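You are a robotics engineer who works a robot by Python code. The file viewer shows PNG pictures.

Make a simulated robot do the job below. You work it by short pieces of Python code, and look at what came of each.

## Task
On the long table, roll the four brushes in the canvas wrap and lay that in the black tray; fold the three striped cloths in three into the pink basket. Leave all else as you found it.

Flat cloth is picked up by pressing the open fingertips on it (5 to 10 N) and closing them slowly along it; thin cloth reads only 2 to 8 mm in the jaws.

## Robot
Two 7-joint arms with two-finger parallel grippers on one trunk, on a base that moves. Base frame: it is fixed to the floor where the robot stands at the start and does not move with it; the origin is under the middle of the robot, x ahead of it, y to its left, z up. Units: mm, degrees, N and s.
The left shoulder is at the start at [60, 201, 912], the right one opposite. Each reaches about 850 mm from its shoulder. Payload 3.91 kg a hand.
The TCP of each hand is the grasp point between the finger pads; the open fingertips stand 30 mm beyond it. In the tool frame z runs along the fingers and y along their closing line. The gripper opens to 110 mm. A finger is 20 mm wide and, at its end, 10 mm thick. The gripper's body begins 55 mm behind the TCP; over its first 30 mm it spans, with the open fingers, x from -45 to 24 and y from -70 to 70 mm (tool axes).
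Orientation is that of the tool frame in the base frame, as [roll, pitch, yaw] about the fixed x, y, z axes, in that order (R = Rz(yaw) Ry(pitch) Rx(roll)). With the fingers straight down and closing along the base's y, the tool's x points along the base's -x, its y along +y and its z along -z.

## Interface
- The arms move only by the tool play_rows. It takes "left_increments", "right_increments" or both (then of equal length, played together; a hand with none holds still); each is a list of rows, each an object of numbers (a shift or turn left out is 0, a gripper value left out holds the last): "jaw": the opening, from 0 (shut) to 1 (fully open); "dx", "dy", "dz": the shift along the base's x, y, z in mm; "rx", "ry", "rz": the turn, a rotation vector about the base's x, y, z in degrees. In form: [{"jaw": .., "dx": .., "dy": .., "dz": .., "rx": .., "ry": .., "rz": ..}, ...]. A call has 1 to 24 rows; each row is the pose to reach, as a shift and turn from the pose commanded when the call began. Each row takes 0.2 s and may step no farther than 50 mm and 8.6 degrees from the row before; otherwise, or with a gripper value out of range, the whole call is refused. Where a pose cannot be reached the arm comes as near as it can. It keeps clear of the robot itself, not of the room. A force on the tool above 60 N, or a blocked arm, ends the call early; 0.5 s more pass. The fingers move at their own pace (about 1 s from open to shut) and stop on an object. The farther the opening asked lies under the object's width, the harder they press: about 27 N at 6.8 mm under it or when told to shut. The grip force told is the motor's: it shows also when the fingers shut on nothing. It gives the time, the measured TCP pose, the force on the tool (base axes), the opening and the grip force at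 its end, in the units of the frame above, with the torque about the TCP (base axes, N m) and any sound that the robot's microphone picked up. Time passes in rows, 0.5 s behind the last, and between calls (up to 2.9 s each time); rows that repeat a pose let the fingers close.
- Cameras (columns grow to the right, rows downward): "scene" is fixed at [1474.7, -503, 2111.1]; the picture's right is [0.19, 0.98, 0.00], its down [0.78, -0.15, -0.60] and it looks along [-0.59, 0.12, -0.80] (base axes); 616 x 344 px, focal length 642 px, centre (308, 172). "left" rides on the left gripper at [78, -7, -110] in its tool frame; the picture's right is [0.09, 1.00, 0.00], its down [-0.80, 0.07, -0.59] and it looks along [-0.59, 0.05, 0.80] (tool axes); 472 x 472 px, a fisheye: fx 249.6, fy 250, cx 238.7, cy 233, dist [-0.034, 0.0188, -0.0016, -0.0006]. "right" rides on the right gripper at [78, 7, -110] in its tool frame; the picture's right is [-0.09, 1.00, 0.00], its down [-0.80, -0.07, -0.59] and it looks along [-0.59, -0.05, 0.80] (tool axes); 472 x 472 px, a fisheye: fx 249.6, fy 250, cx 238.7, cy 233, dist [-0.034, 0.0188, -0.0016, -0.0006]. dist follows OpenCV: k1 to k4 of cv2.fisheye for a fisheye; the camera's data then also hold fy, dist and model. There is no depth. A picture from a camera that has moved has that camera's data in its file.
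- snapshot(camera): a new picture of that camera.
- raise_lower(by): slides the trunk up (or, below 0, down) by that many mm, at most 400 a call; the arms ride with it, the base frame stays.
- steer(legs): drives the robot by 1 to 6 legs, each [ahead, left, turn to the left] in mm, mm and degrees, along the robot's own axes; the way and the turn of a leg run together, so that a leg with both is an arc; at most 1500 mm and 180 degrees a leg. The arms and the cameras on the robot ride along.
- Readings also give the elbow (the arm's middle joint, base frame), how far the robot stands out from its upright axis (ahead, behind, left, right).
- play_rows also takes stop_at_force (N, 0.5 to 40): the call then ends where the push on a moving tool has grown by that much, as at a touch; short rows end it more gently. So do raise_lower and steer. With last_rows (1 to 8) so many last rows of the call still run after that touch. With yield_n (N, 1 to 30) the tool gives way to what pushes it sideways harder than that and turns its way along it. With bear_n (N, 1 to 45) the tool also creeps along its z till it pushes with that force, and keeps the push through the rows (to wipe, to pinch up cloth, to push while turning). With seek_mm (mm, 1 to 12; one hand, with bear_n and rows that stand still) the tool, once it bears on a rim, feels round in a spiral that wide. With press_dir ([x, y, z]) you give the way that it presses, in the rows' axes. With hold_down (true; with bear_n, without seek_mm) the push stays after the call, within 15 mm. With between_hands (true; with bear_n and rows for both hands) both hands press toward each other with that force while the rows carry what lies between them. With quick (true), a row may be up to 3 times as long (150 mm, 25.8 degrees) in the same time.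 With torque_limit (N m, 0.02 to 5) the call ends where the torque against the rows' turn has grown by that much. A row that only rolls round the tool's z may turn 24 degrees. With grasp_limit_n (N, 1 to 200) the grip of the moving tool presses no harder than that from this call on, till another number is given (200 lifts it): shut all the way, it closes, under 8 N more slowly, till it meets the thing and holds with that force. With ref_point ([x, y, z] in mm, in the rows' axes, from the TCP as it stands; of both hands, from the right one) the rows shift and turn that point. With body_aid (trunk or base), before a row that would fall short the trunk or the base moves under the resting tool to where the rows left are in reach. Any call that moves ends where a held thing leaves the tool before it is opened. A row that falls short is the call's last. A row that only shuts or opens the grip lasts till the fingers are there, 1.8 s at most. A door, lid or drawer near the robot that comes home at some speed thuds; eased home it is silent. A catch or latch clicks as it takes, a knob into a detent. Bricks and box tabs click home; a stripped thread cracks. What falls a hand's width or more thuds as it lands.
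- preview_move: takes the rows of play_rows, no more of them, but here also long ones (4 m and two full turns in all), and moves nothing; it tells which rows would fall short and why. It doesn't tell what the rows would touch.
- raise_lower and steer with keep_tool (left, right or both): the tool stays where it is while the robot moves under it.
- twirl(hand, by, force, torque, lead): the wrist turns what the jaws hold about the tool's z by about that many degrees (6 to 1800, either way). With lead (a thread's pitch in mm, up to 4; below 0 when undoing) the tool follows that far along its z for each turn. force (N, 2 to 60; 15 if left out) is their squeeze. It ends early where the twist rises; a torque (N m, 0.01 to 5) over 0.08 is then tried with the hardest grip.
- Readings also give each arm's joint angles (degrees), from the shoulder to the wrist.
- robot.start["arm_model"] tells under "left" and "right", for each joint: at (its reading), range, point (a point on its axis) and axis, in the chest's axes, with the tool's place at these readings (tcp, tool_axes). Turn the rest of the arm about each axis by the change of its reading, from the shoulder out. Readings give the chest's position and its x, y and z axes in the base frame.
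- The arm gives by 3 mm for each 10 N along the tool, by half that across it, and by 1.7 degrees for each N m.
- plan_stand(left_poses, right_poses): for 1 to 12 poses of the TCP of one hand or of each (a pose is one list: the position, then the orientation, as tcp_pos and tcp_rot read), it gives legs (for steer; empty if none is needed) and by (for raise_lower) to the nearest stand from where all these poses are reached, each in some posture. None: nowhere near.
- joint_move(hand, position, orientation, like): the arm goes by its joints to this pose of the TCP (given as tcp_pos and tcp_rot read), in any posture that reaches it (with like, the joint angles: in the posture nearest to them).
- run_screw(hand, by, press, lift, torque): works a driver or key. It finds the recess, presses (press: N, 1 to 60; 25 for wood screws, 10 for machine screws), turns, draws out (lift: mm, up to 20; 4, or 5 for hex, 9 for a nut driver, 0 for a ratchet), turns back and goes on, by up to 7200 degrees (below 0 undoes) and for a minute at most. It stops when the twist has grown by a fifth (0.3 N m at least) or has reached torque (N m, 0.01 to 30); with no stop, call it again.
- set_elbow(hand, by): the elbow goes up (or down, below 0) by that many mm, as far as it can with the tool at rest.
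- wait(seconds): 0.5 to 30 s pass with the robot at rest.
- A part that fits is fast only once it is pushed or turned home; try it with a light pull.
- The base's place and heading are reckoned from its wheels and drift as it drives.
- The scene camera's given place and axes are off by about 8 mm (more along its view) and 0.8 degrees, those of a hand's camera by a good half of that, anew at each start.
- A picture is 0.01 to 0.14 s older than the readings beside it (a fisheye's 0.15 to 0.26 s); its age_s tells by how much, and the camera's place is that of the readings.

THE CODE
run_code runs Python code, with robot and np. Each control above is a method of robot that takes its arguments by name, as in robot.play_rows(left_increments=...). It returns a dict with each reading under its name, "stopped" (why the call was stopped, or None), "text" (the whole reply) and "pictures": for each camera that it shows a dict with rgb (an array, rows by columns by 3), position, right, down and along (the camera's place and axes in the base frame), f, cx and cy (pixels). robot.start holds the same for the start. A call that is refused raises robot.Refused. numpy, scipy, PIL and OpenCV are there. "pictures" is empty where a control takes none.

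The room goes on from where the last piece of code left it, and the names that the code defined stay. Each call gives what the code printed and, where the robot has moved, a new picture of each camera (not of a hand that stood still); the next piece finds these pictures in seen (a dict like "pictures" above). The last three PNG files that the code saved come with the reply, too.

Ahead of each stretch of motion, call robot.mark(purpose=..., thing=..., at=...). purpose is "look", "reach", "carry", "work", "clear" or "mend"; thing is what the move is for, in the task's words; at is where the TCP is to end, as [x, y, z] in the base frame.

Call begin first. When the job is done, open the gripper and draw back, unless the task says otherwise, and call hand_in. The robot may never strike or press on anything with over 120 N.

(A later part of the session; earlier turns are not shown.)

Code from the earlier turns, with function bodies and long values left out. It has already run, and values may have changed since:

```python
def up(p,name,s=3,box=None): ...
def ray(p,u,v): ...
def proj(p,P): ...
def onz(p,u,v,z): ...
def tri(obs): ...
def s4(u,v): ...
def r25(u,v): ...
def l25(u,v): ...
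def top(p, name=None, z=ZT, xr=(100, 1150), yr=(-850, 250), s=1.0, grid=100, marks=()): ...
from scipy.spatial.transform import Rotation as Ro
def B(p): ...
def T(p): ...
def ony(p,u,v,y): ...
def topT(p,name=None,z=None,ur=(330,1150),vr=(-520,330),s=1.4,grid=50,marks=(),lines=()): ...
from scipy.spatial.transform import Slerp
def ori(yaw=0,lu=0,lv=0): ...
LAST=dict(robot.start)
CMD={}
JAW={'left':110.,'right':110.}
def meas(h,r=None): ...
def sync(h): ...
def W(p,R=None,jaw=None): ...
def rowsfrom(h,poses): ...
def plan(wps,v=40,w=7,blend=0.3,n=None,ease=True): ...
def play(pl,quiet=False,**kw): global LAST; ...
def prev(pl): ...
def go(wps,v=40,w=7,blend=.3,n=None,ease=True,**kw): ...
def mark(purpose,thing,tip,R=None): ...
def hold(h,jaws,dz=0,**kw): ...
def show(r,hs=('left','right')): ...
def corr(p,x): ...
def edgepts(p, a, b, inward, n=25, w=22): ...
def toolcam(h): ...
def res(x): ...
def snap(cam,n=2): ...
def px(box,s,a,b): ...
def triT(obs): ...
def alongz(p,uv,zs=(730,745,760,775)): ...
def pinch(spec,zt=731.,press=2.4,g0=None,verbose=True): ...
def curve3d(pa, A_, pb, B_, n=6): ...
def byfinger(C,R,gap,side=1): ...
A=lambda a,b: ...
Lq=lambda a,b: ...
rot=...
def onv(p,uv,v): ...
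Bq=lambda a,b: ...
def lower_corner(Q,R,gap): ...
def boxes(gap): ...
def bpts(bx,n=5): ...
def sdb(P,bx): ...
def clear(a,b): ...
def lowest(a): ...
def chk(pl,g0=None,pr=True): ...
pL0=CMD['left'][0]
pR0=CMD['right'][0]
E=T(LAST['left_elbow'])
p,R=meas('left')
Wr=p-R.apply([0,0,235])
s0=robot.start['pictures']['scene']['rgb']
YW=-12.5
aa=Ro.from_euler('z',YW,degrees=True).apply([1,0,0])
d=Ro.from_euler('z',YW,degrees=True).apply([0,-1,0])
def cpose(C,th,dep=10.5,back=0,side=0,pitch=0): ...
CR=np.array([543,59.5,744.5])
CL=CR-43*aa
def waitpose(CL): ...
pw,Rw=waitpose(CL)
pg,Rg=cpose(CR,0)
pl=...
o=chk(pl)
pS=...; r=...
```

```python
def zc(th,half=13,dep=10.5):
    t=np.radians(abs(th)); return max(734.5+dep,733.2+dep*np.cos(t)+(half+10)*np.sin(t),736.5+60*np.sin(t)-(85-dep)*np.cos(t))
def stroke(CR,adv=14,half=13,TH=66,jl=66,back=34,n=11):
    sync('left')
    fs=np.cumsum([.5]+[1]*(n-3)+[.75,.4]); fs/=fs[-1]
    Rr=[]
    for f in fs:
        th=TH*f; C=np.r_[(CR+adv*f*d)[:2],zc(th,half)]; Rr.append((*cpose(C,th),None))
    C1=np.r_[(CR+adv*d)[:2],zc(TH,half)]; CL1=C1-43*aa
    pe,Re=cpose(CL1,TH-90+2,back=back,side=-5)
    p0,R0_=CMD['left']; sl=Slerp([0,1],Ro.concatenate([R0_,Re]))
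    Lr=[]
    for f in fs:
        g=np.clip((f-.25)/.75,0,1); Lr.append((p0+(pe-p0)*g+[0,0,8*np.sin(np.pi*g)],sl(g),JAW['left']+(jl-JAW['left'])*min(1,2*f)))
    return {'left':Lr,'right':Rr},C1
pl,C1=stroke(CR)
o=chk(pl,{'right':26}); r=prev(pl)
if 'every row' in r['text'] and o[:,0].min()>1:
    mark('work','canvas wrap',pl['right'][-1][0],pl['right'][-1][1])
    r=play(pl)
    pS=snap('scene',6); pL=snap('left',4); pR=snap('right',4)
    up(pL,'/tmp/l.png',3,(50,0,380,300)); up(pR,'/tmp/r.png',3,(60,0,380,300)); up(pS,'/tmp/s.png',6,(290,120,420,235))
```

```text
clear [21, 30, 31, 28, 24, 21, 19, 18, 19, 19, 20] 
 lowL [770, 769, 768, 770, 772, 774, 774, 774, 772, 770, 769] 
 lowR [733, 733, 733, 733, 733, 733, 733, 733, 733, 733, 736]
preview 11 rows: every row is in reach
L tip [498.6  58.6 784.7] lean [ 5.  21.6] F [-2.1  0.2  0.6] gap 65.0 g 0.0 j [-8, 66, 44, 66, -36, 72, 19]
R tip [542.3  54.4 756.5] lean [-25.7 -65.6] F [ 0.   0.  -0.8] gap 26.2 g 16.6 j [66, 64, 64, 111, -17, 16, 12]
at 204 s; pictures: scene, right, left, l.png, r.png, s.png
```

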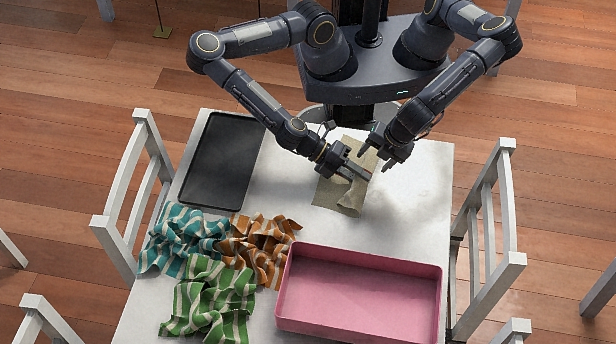

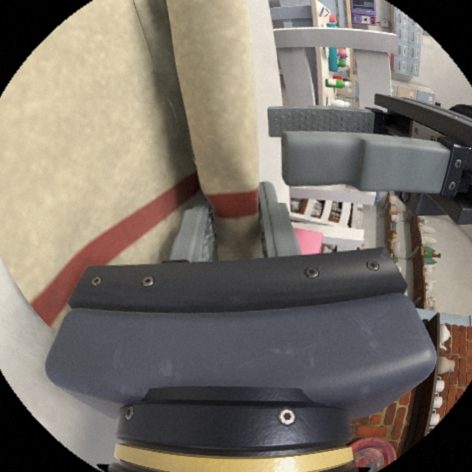

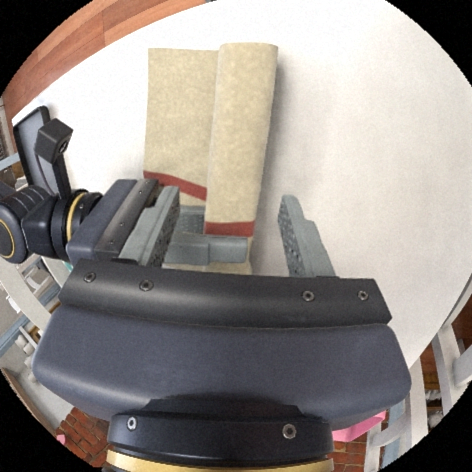

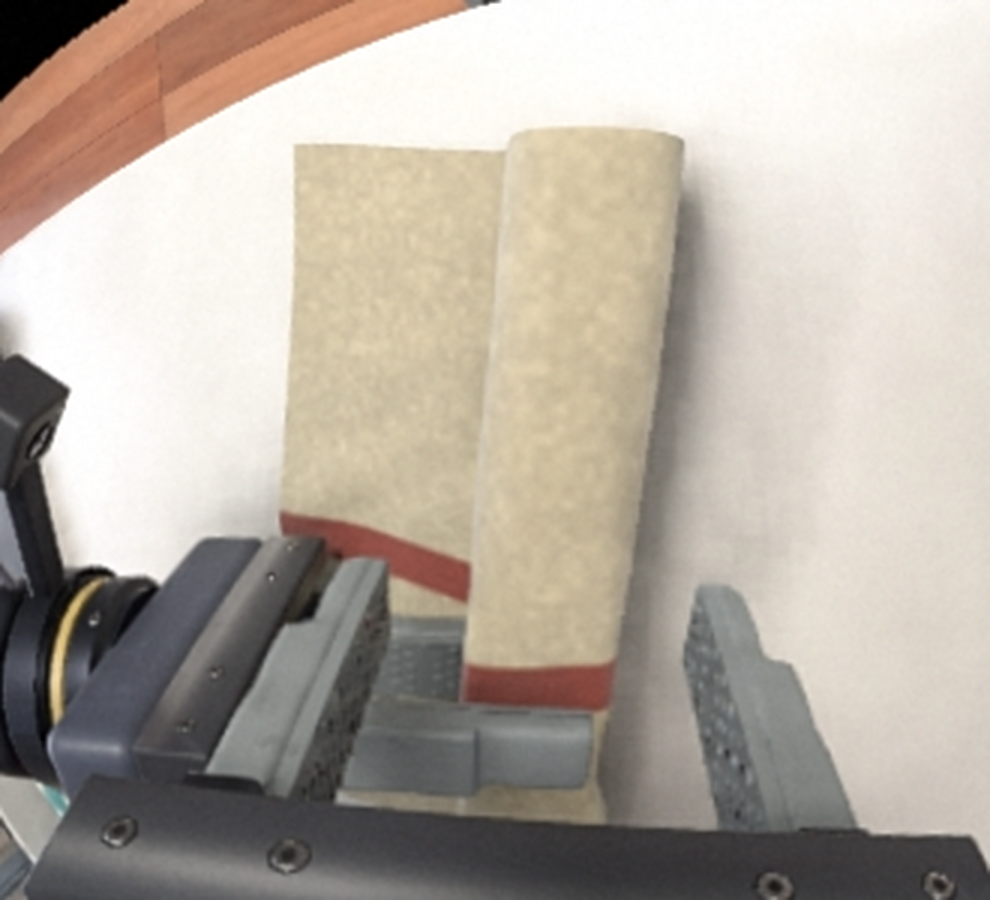

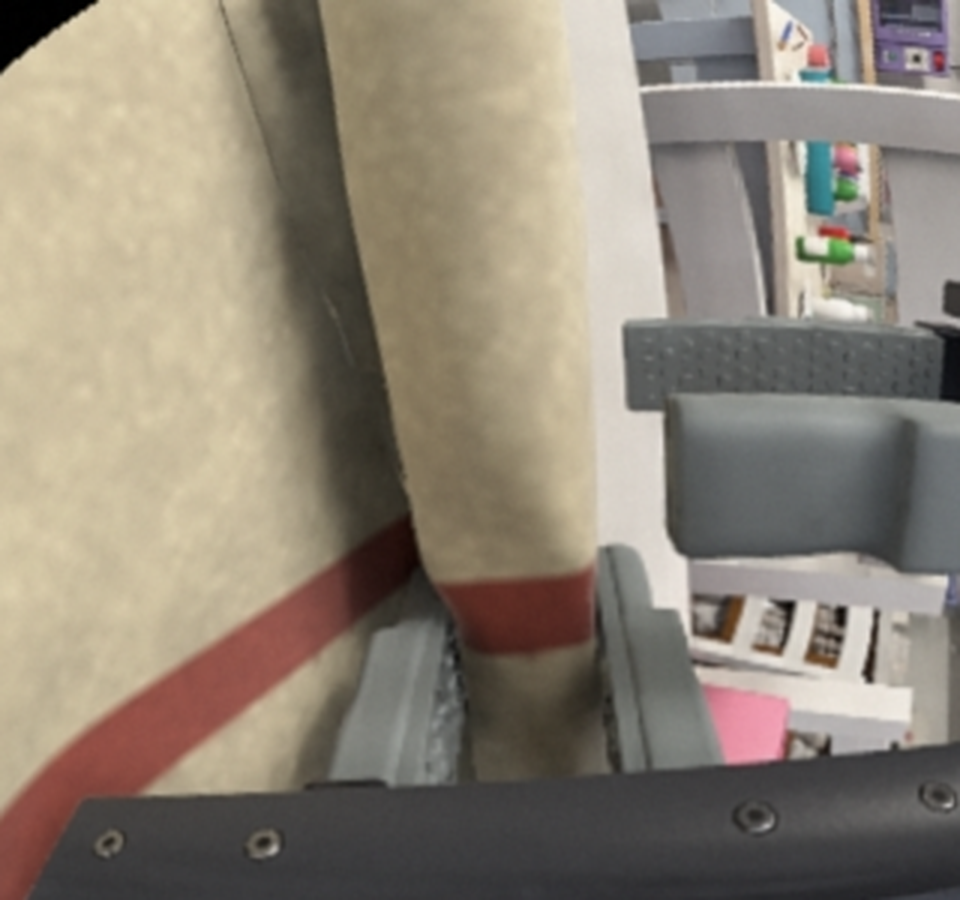

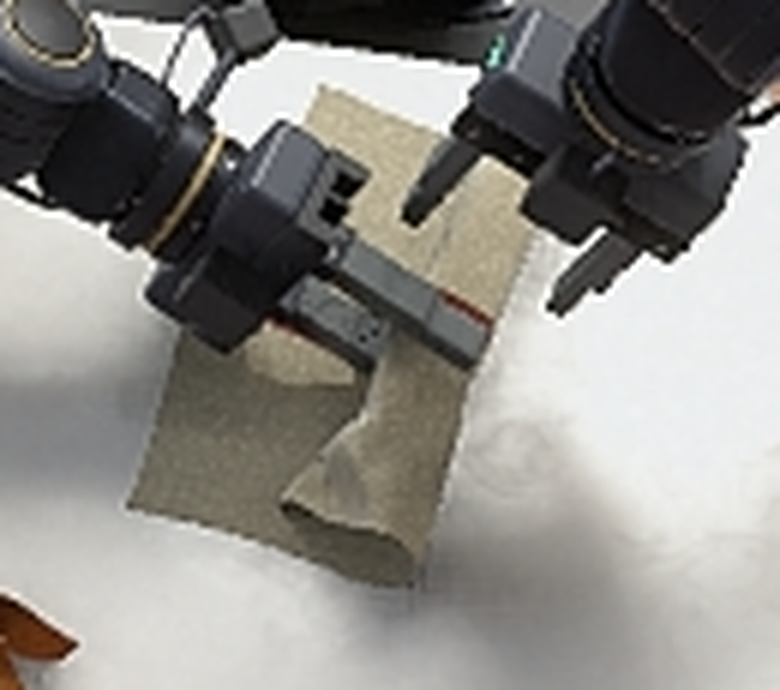

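```python
def takeover(C1,TH=66,jl=(62,56,50,42),side=1.2):
    CL1=C1-43*aa; th=TH-90+2
    rows=[(*cpose(CL1,th,back=b,side=s),j) for b,s,j in zip((24,12,3,0),(-4,-2,0,side),jl)]
    pe,Re=rows[-1][:2]
    pl={'left':rows+[(pe,Re,34),(pe,Re,10)]}
    chk(pl,{'right':26})
    mark('reach','canvas wrap',pe,Re)
    return play(pl,grasp_limit_n=18)
r=takeover(C1)
pL=snap('left',4); pR=snap('right',4)
up(pL,'/tmp/l.png',3,(50,0,380,300)); up(pR,'/tmp/r.png',3,(60,0,380,300))
```

```text
clear [22, 21, 19, 18, 18, 18] 
 lowL [760, 749, 741, 739, 741, 745] 
 lowR [736, 736, 736, 736, 736, 736]
L tip [497.2  50.7 751.6] lean [ 5.1 21.9] F [-2.2 -1.3  2.9] gap 27.2 g 15.7 j [-7, 69, 44, 68, -38, 69, 19]
R tip [542.3  55.3 756.1] lean [-25.5 -65.6] F [-0.   2.2 -3.2] gap 26.2 g 15.8 j [66, 64, 64, 110, -17, 16, 12]
at 206 s; pictures: scene, left, l.png, r.png
```

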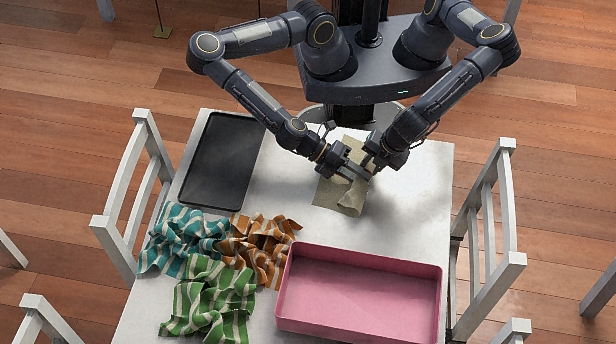

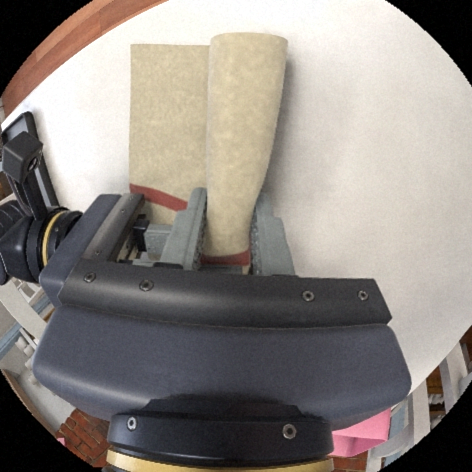

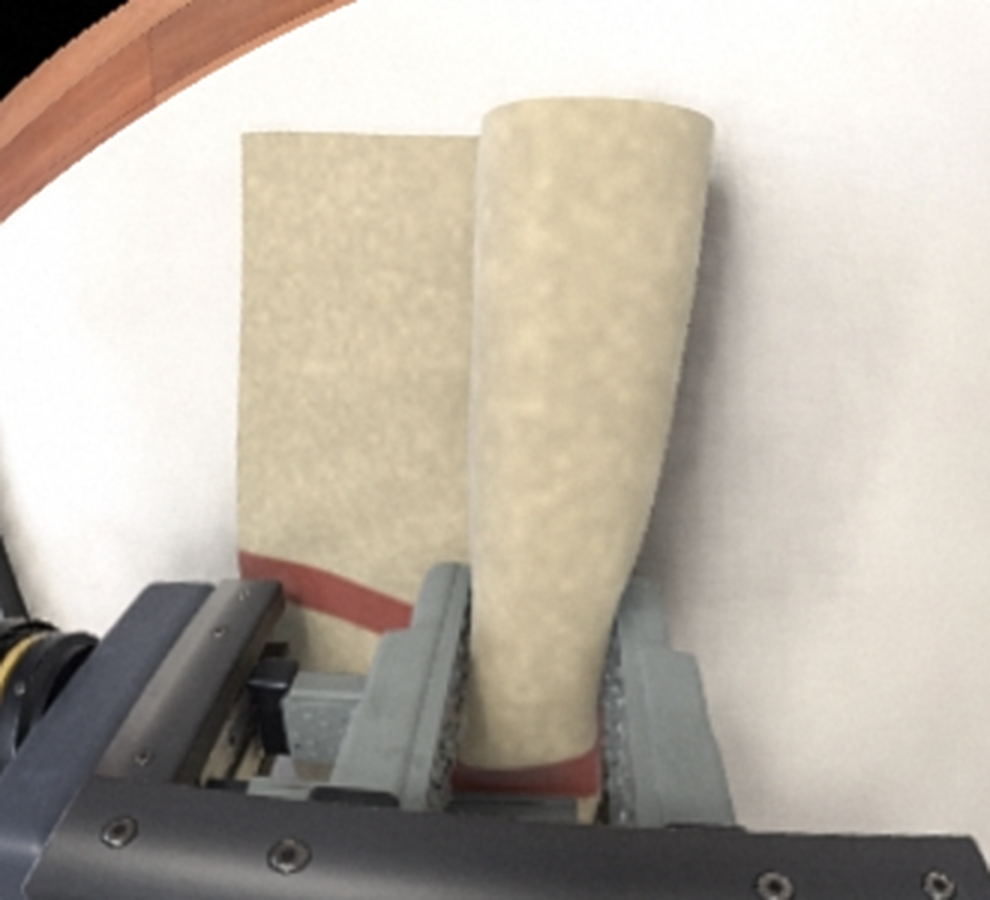

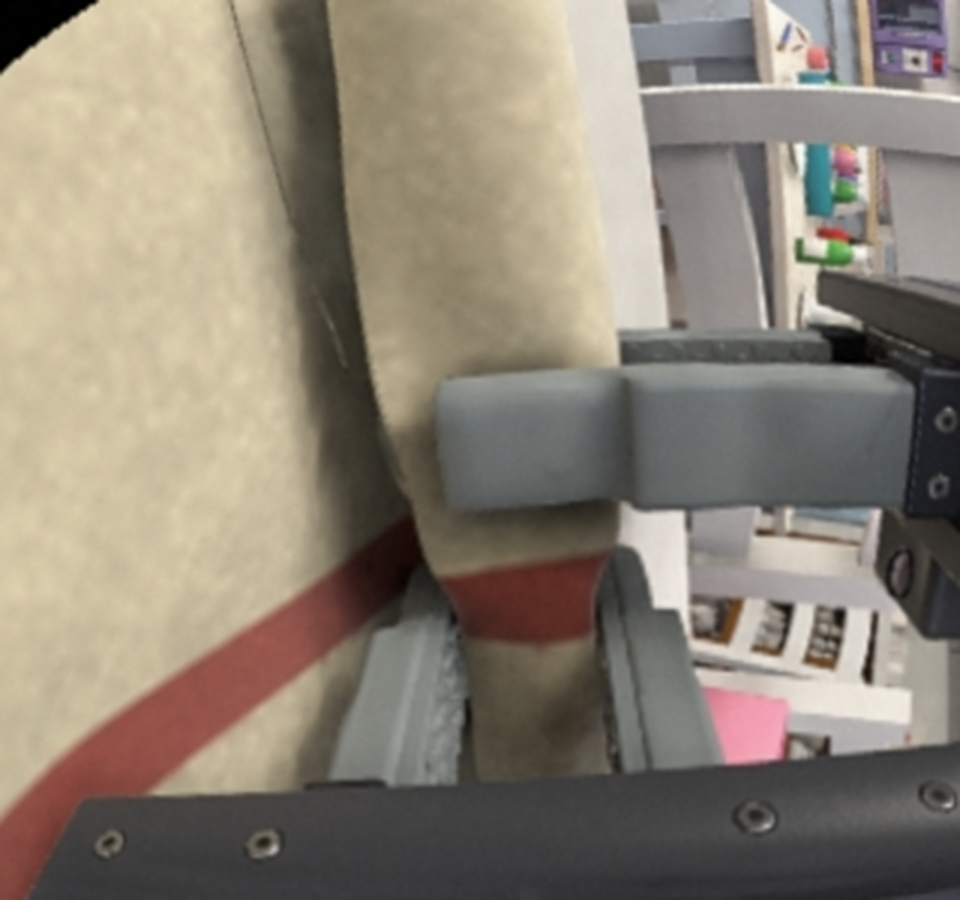

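```python
def setdown(C1,TH=66,adv=10,side=1.2,jr=42,zend=744.3):
    CL1=C1-43*aa; th=TH-90+2
    sh=(jr-26)/2-2.5
    Rr=[(*cpose(C1,TH,back=b,side=s),jr) for b,s in [(0.5,sh*.5),(2,sh),(8,sh),(20,sh),(35,sh),(48,sh+1)]]
    mark('clear','canvas wrap',Rr[-1][0],Rr[-1][1])
    play({'right':Rr},grasp_limit_n=200,quiet=True)
    fs=[.15,.4,.65,.88,1]; Lr=[]; Rr=[]
    for f in fs:
        C=CL1+adv*f*d; C[2]=CL1[2]+(zend-CL1[2])*f**1.3
        Lr.append((*cpose(C,th*(1-f),side=side*(1-f)),None))
        Rr.append((*cpose(C1+[0,0,10*f],TH-3*f,back=48+16*f,side=sh+1),None))
    pl={'left':Lr,'right':Rr}; o=chk(pl,{'left':27})
    mark('work','canvas wrap',Lr[-1][0],Lr[-1][1])
    r=play(pl)
    C2=C1+adv*d; C2[2]=744.5
    return C2
C2=setdown(C1)
pS=snap('scene',6); pL=snap('left',4); pR=snap('right',4)
up(pL,'/tmp/l.png',3,(50,0,380,300)); up(pR,'/tmp/r.png',3,(60,0,380,300)); up(pS,'/tmp/s.png',6,(290,120,420,235))
```

```text
clear [23, 10, 6, 3, -4] 
 lowL [742, 740, 738, 735, 734] 
 lowR [757, 761, 766, 771, 773]
L tip [498.5  45.5 743.8] lean [-0.7  0. ] F [ 1.2  4.2 19.1] gap 17.0 g 14.6 j [-22, 68, 33, 67, -48, 72, 31]
R tip [530.8   1.3 800.6] lean [-22.7 -62.2] F [0.2 0.7 0. ] gap 42.2 g 0.1 j [76, 54, 72, 113, -15, 24, 15]
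  | heard: thud
at 210 s; pictures: scene, right, left, l.png, r.png, s.png
```

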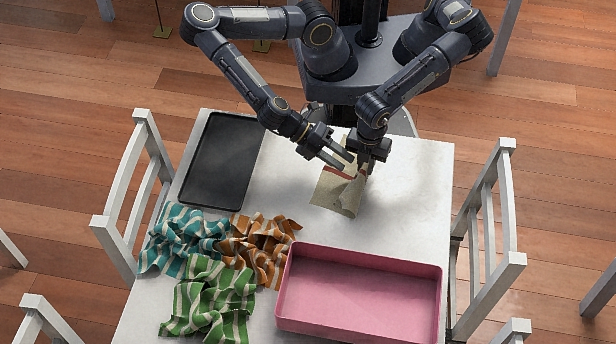

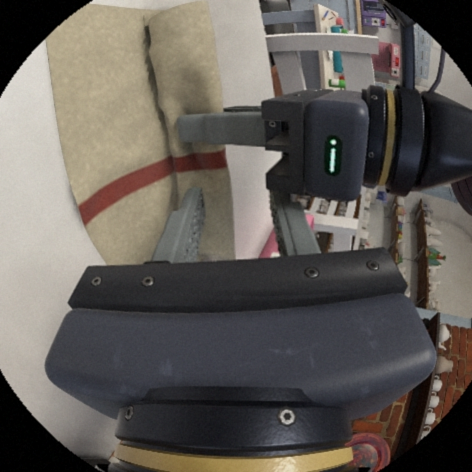

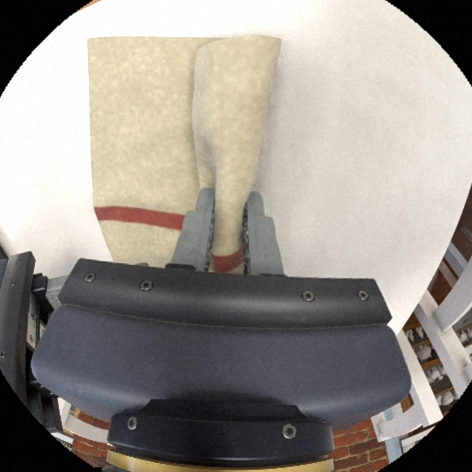

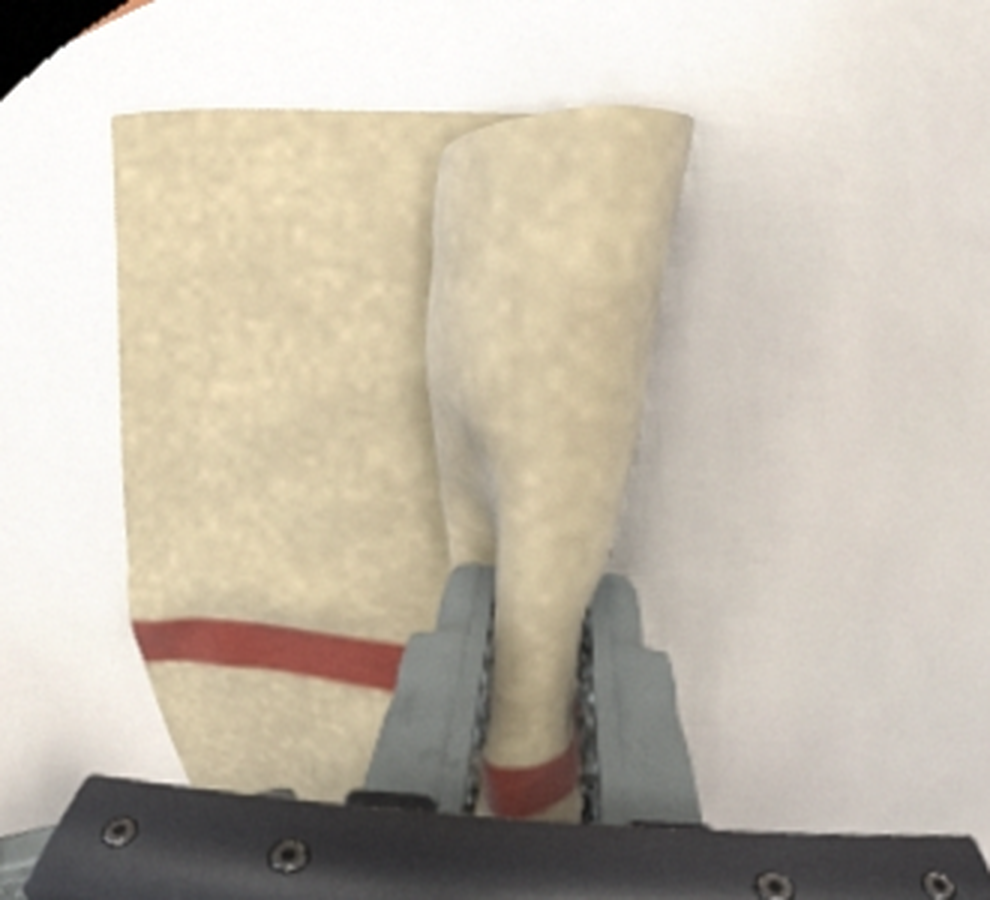

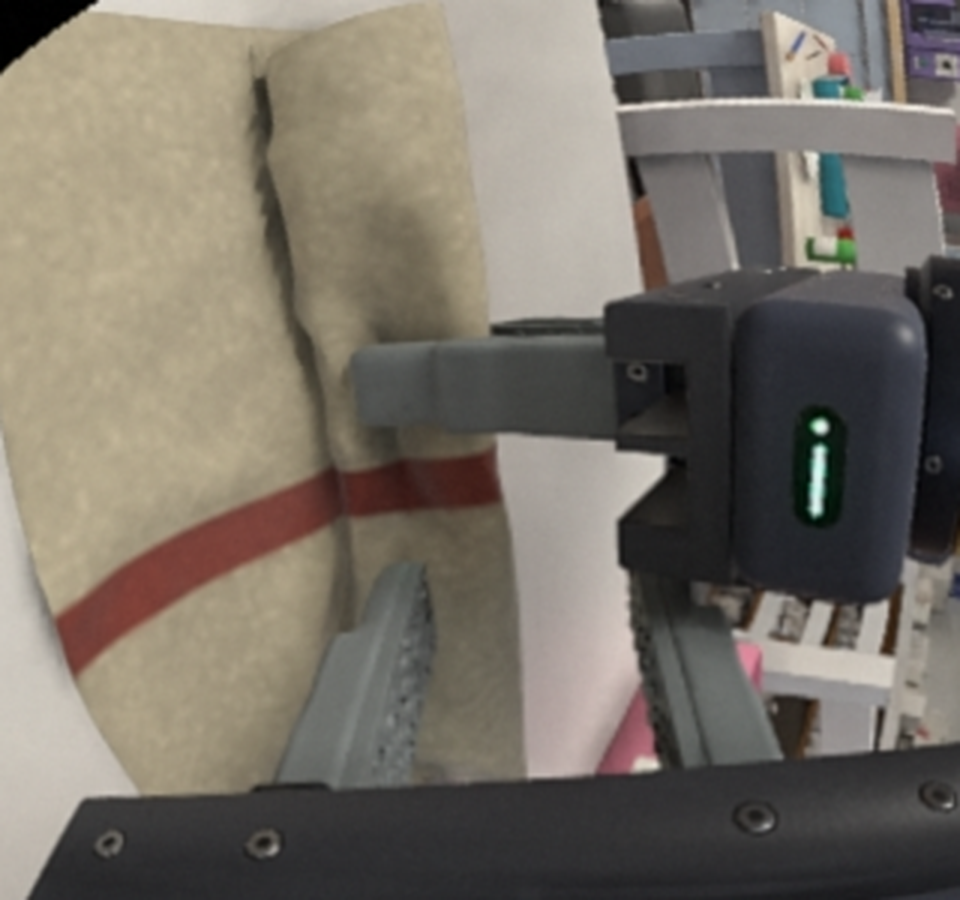

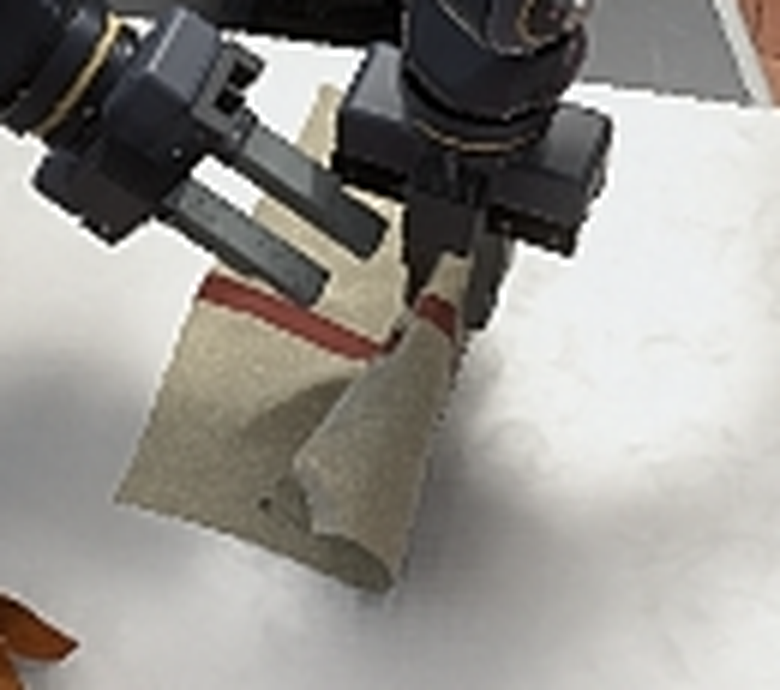

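```python
pS=snap('scene',12); pR=snap('right',8)
im=(255*(pS['rgb']/255.)**.7).astype(np.uint8); up(im,'/tmp/s.png',14,(318,165,378,225))
im=(255*(pR['rgb']/255.)**.7).astype(np.uint8); up(im,'/tmp/r.png',7,(125,0,245,135)); up(im,'/tmp/r2.png',7,(140,135,260,270))
b=(60,0)
for ab in [(342,515),(335,470),(322,380),(297,320),(272,160),(268,75),(355,620)]:
    print(ab,alongz(pR,px(b,3,*ab),(731,737,743)))
for ab in [(497,450),(500,500),(488,320),(443,5),(525,770)]:
    print('top',ab,[onv(pR,px(b,3,*ab),v).tolist() for v in (35,45,60)])
```

```text
(342, 515) [[532.0, 20.0, 731.0], [528.0, 15.0, 737.0], [524.0, 10.0, 743.0]]
(335, 470) [[519.0, 24.0, 731.0], [516.0, 19.0, 737.0], [512.0, 13.0, 743.0]]
(322, 380) [[494.0, 31.0, 731.0], [492.0, 25.0, 737.0], [489.0, 19.0, 743.0]]
(297, 320) [[475.0, 30.0, 731.0], [474.0, 24.0, 737.0], [472.0, 18.0, 743.0]]
(272, 160) [[432.0, 39.0, 731.0], [432.0, 33.0, 737.0], [432.0, 26.0, 743.0]]
(268, 75) [[409.0, 46.0, 731.0], [410.0, 40.0, 737.0], [411.0, 33.0, 743.0]]
(355, 620) [[563.0, 9.0, 731.0], [557.0, 5.0, 737.0], [552.0, -0.0, 743.0]]
top (497, 450) [[517.7, 35.0, 777.5], [523.9, 45.0, 770.6], [533.1, 60.0, 760.4]]
top (500, 500) [[533.3, 35.0, 774.7], [540.6, 45.0, 767.6], [551.5, 60.0, 757.1]]
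top (488, 320) [[482.2, 35.0, 783.5], [485.8, 45.0, 777.1], [491.3, 60.0, 767.4]]
top (443, 5) [[408.8, 35.0, 790.2], [407.1, 45.0, 784.3], [404.7, 60.0, 775.4]]
top (525, 770) [[658.9, 35.0, 755.4], [675.2, 45.0, 746.9], [699.6, 60.0, 734.3]]
at 210 s; pictures: s.png, r.png, r2.png
```

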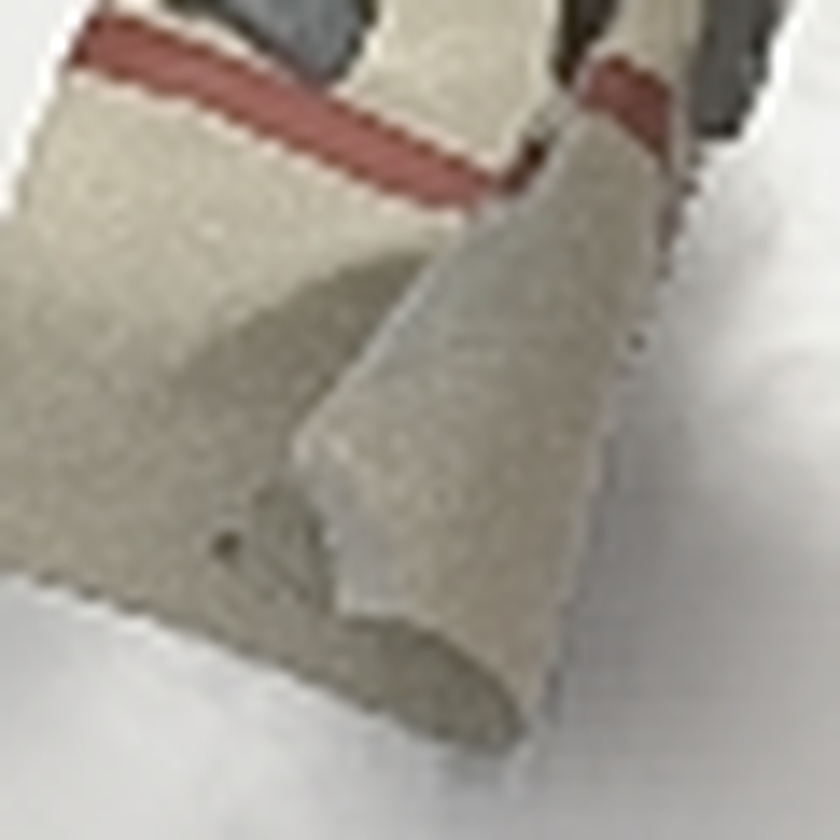

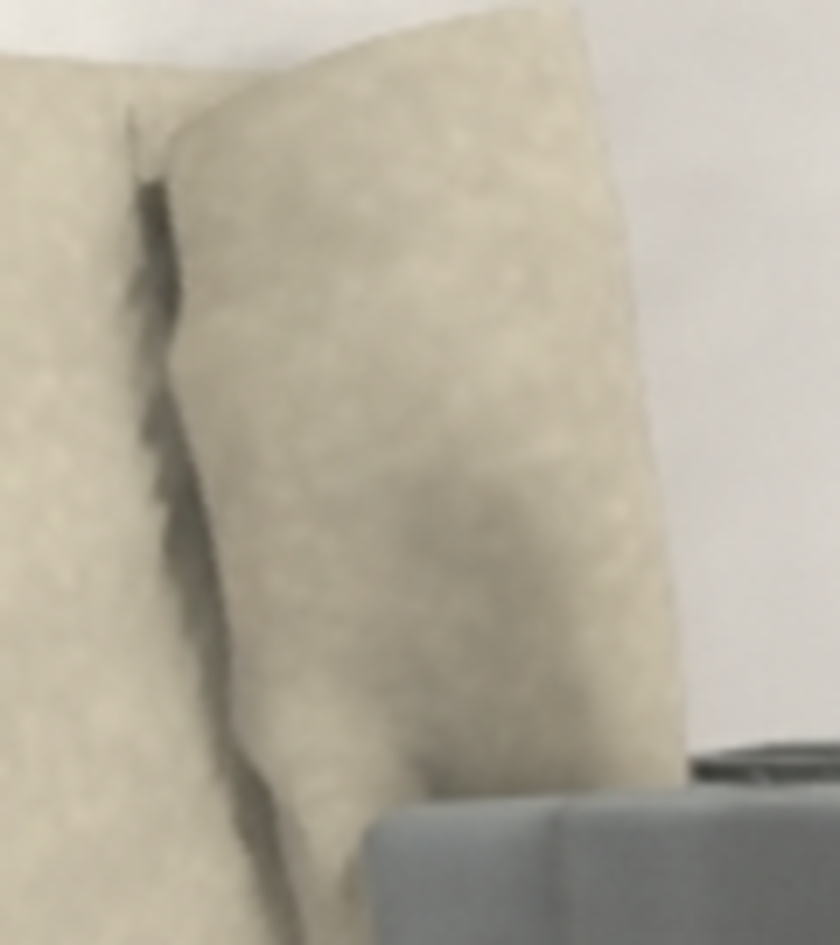

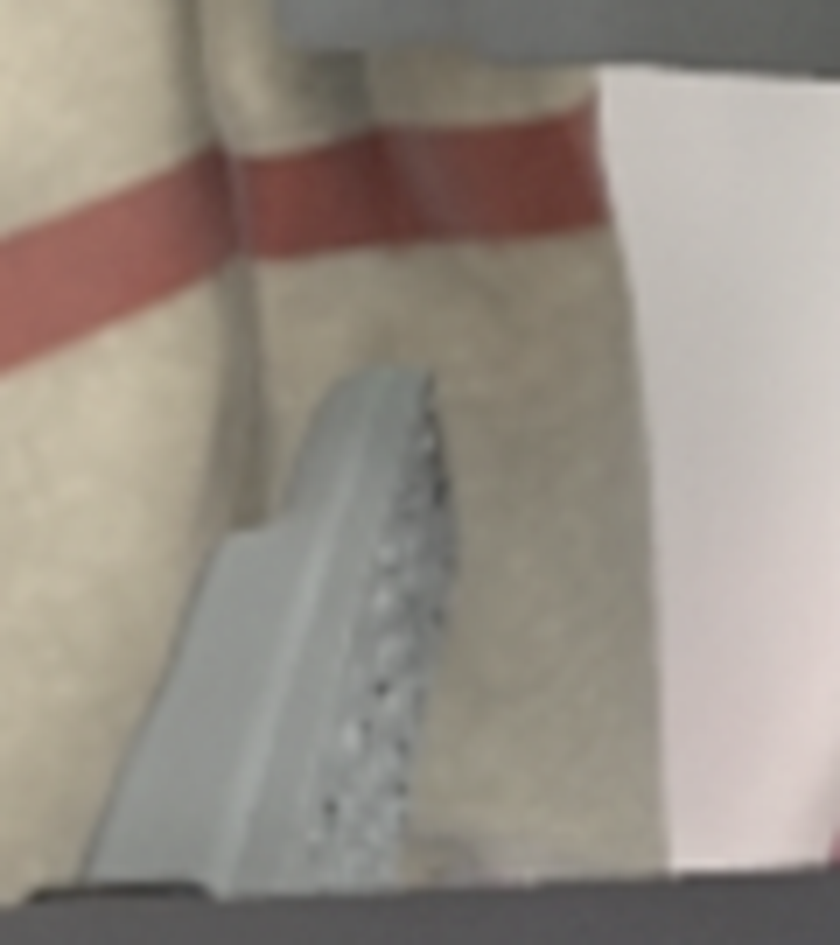

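```python
def swap(C,jr=66,jl=38,zup=782,lift0=2):
    sync('left'); sync('right')
    pL0,RL0=CMD['left']; pR0,RR0=CMD['right']
    CL=C-43*aa; pw,Rw=waitpose(CL); pg,Rg=cpose(C,0)
    top=np.r_[pg[:2],zup]
    mark('clear','canvas wrap',pw,Rw)
    play({'left':[(pL0+[0,0,lift0],RL0,None),(pL0+[0,0,lift0+2],RL0,jl)]},grasp_limit_n=200,quiet=True)
    pl=plan({'left':[W(np.r_[pL0[:2],752],rot(-2,YW),jl+6),W(np.r_[(pL0-3*d-3*aa)[:2],778],rot(-12,YW,-2),50),W(pw*.6+pL0*.4+[0,0,18],rot(-32,YW,-6),52),W(pw,Rw),W(pw,Rw)],
             'right':[W(pR0+3*d,rot(60,YW),46),W(top+48*d+[0,0,18]+3*aa,rot(50,YW),52),W(top+36*d+[0,0,18]+3*aa,rot(28,YW),60),W(top+12*d+[0,0,12],rot(7,YW),jr),W(top,Rg,jr)]},v=20,w=7.5,blend=.2)
    o=chk(pl,{'left':jl}); r=prev(pl)
    if 'every row' in r['text'] and o[1:,0].min()>-1:
        mark('reach','canvas wrap',pg,Rg)
        return play(pl)
C2=np.array([541,33,744.5])
r=swap(C2)
pS=snap('scene',6); pL=snap('left',4); pR=snap('right',4)
up(pL,'/tmp/l.png',3,(50,0,380,300)); up(pS,'/tmp/s.png',6,(290,120,420,235))
topT(pR,'/tmp/b.png',745,(380,620),(-100,120),4,10,marks=[C2[:2]])
```

```text
clear [6, 19, 32, 35, 39, 40, 41, 37, 33, 26, 25] 
 lowL [753, 765, 771, 771, 772, 772, 771, 770, 769, 769, 769] 
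 lowR [772, 772, 773, 776, 779, 782, 784, 786, 787, 784, 782]
preview 11 rows: every row is in reach
L tip [484.4  89.6 785. ] lean [ 1.4 42.6] F [-4.   0.2  1.2] gap 49.9 g 0.0 j [12, 67, 54, 78, -28, 61, 9]
R tip [540.6  33.3 782.2] lean [-0.3  0.1] F [ 0.1  0.5 -0.4] gap 66.9 g 0.1 j [10, 40, 30, 88, -42, 67, 69]
at 214 s; pictures: scene, right, left, l.png, s.png, b.png
```

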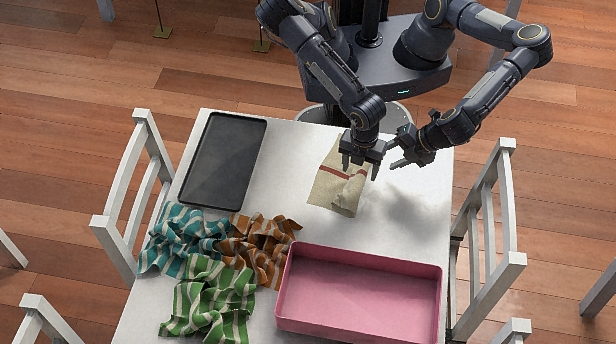

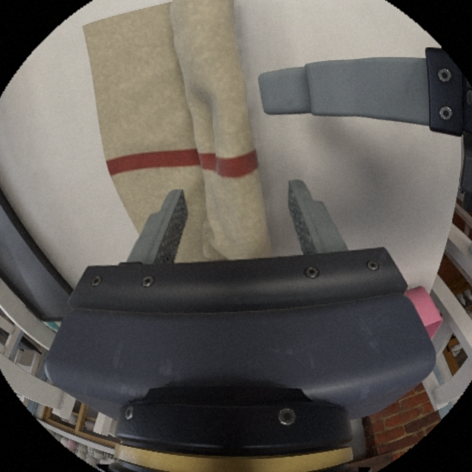

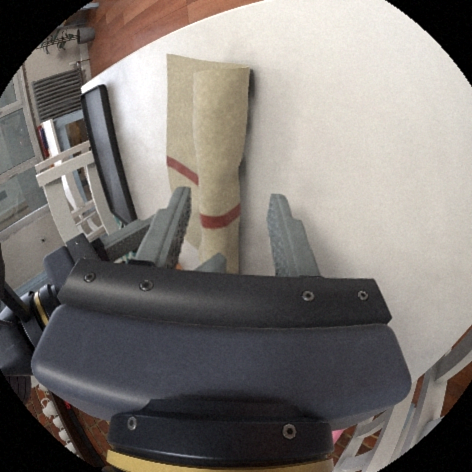

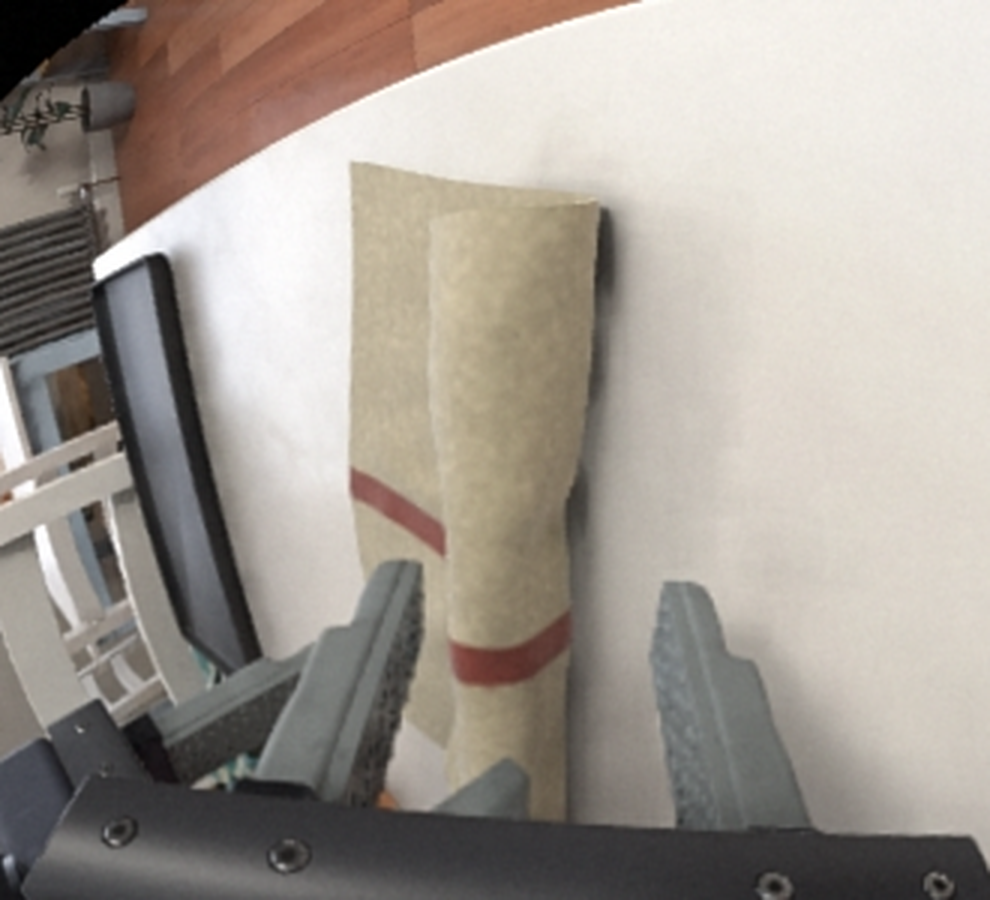

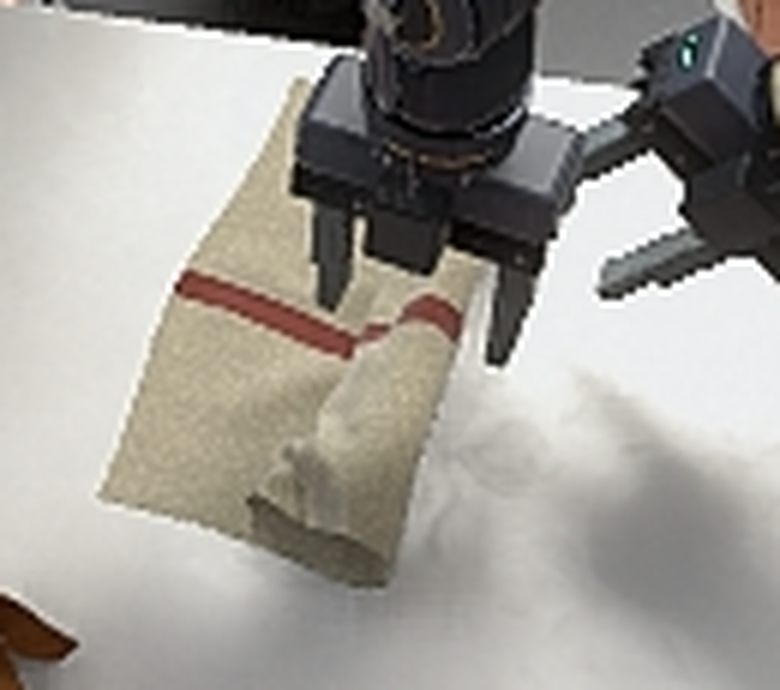

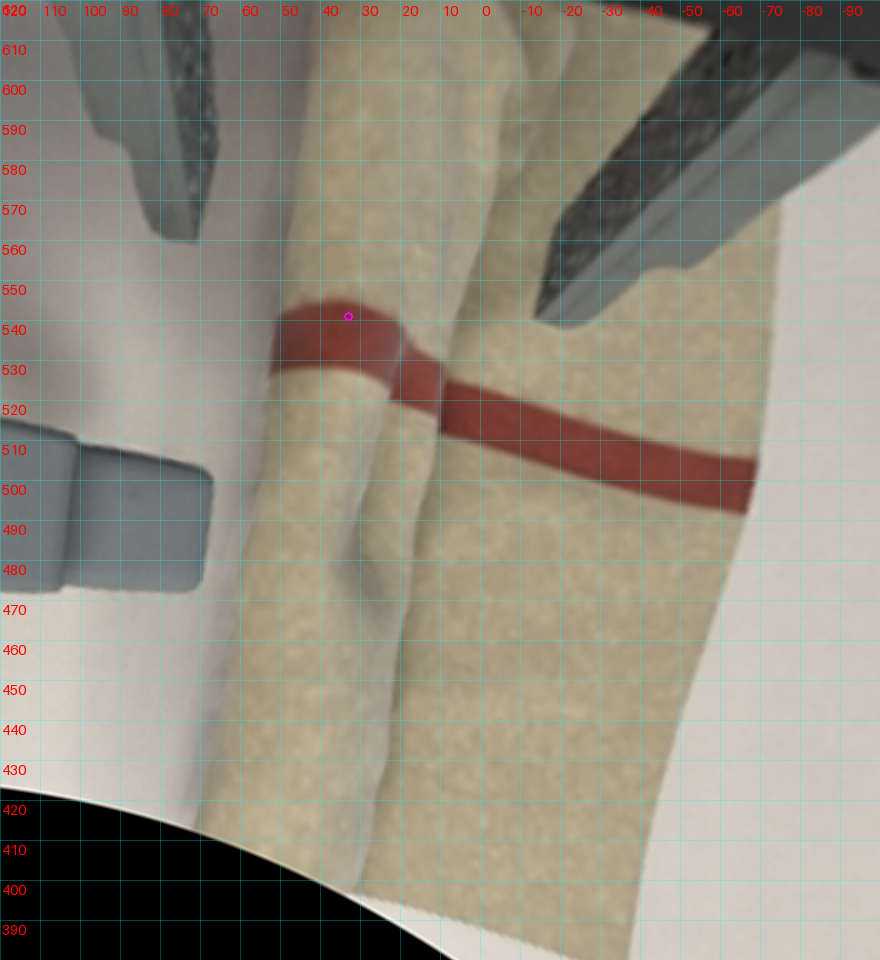

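```python
def clampR(C,j0=(66,64,60,56),jc=(50,42,10),lim=18):
    sync('right'); pg,Rg=cpose(C,0); p0=CMD['right'][0]
    rows=[(np.r_[(p0+(pg-p0)*min(1,f*1.6))[:2],p0[2]+(pg[2]+.3-p0[2])*f],Rg,j) for f,j in zip((.25,.6,.88,1),j0)]
    r=play({'right':rows},grasp_limit_n=200,quiet=True)
    if abs(r['right_force'][2])>4: show(r); return r
    return play({'right':[(pg+[0,0,.3],Rg,j) for j in jc]},grasp_limit_n=lim)
C2=np.array([541,28,744.5])
r=clampR(C2)
pS=snap('scene',6); pL=snap('left',4); pR=snap('right',4)
up(pL,'/tmp/l.png',3,(50,0,380,300)); up(pR,'/tmp/r.png',3,(60,0,380,300)); up(pS,'/tmp/s.png',6,(290,120,420,235))
```

```text
L tip [484.4  89.6 784.5] lean [ 1.4 42.6] F [-4.1  0.1  1.2] gap 49.9 g 0.0 j [12, 67, 54, 78, -28, 61, 9]
R tip [541.1  28.8 734.3] lean [ 0.2 -0. ] F [-1.  -1.3 -0.6] gap 25.9 g 15.8 j [12, 45, 28, 90, -46, 61, 70]
at 224 s; pictures: scene, right, l.png, r.png, s.png
```

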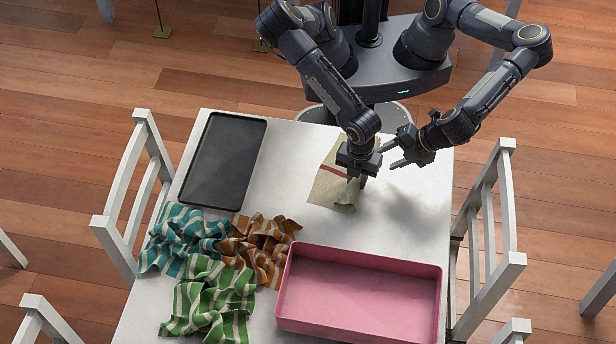

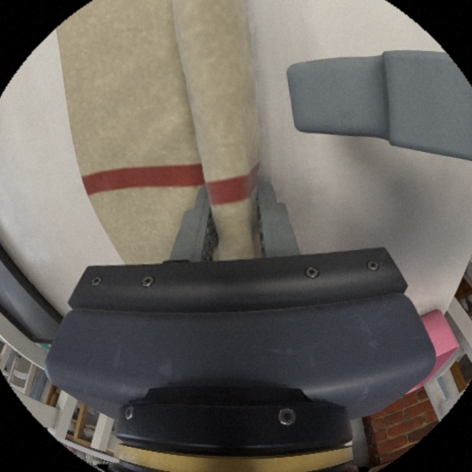

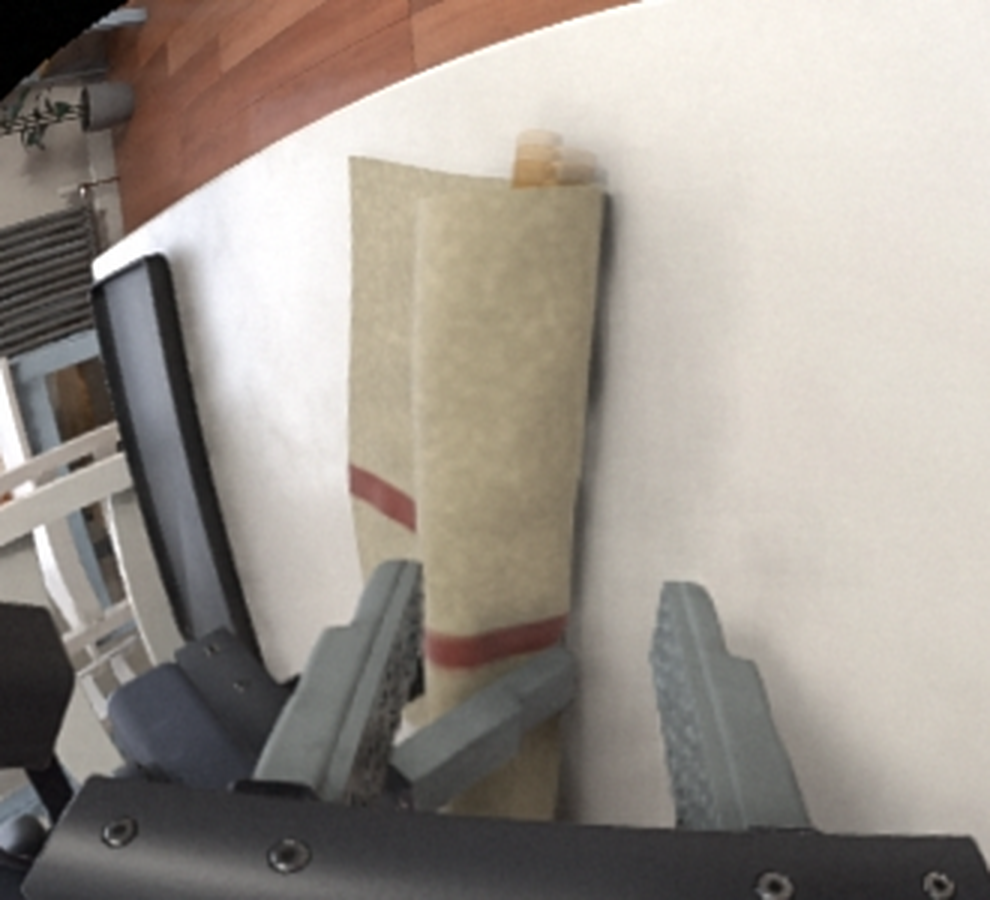

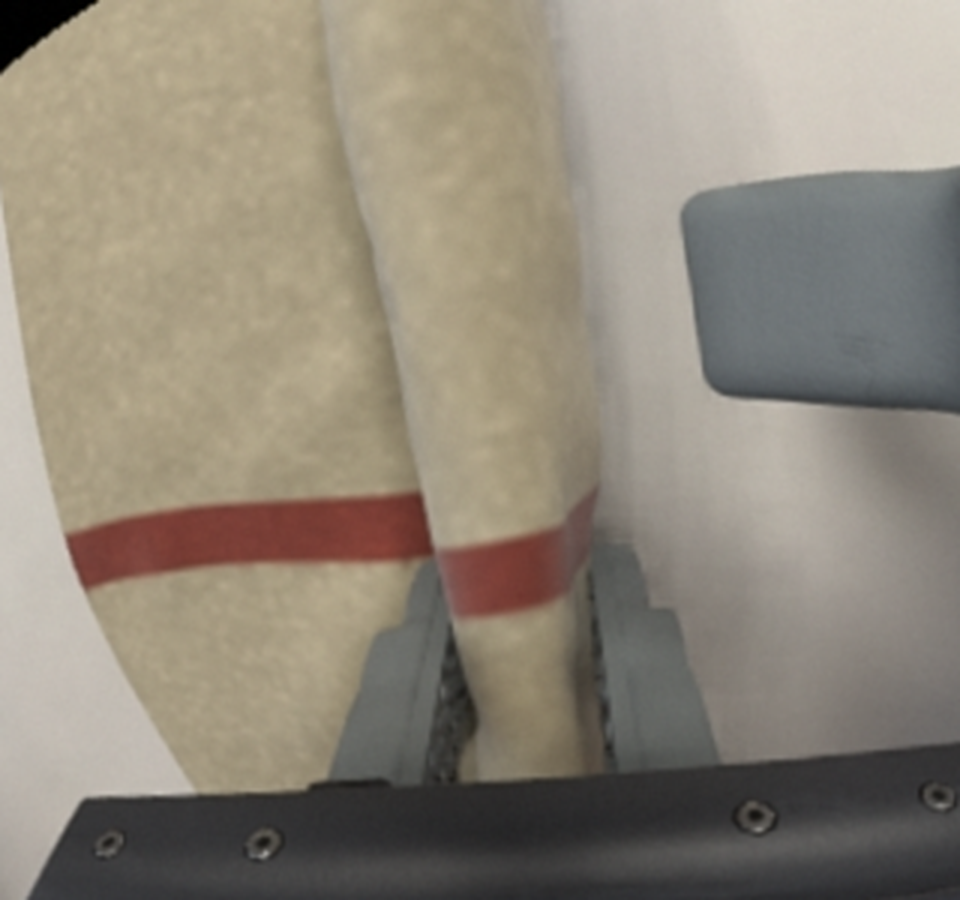

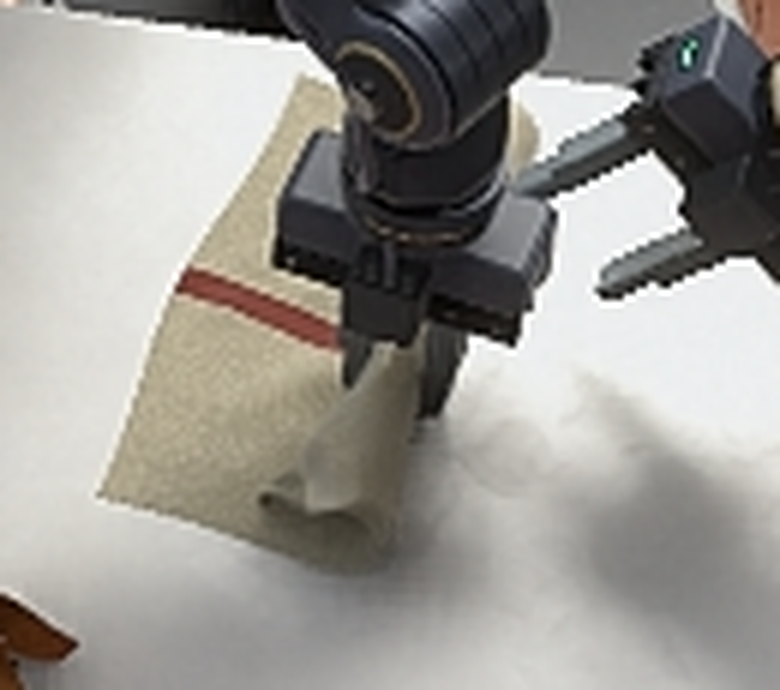

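```python
a1=snap('left',1); r1=robot.snapshot(camera='right'); a2=snap('left',1); pS=snap('scene',4)
print(r1['text'][:600])
up(np.hstack([a1['rgb'][10:130,190:280],a2['rgb'][10:130,190:280]]),'/tmp/l.png',5); up(pS,'/tmp/s.png',6,(290,100,420,235))
```

```text
taken
at 230 s; pictures: l.png, s.png
```

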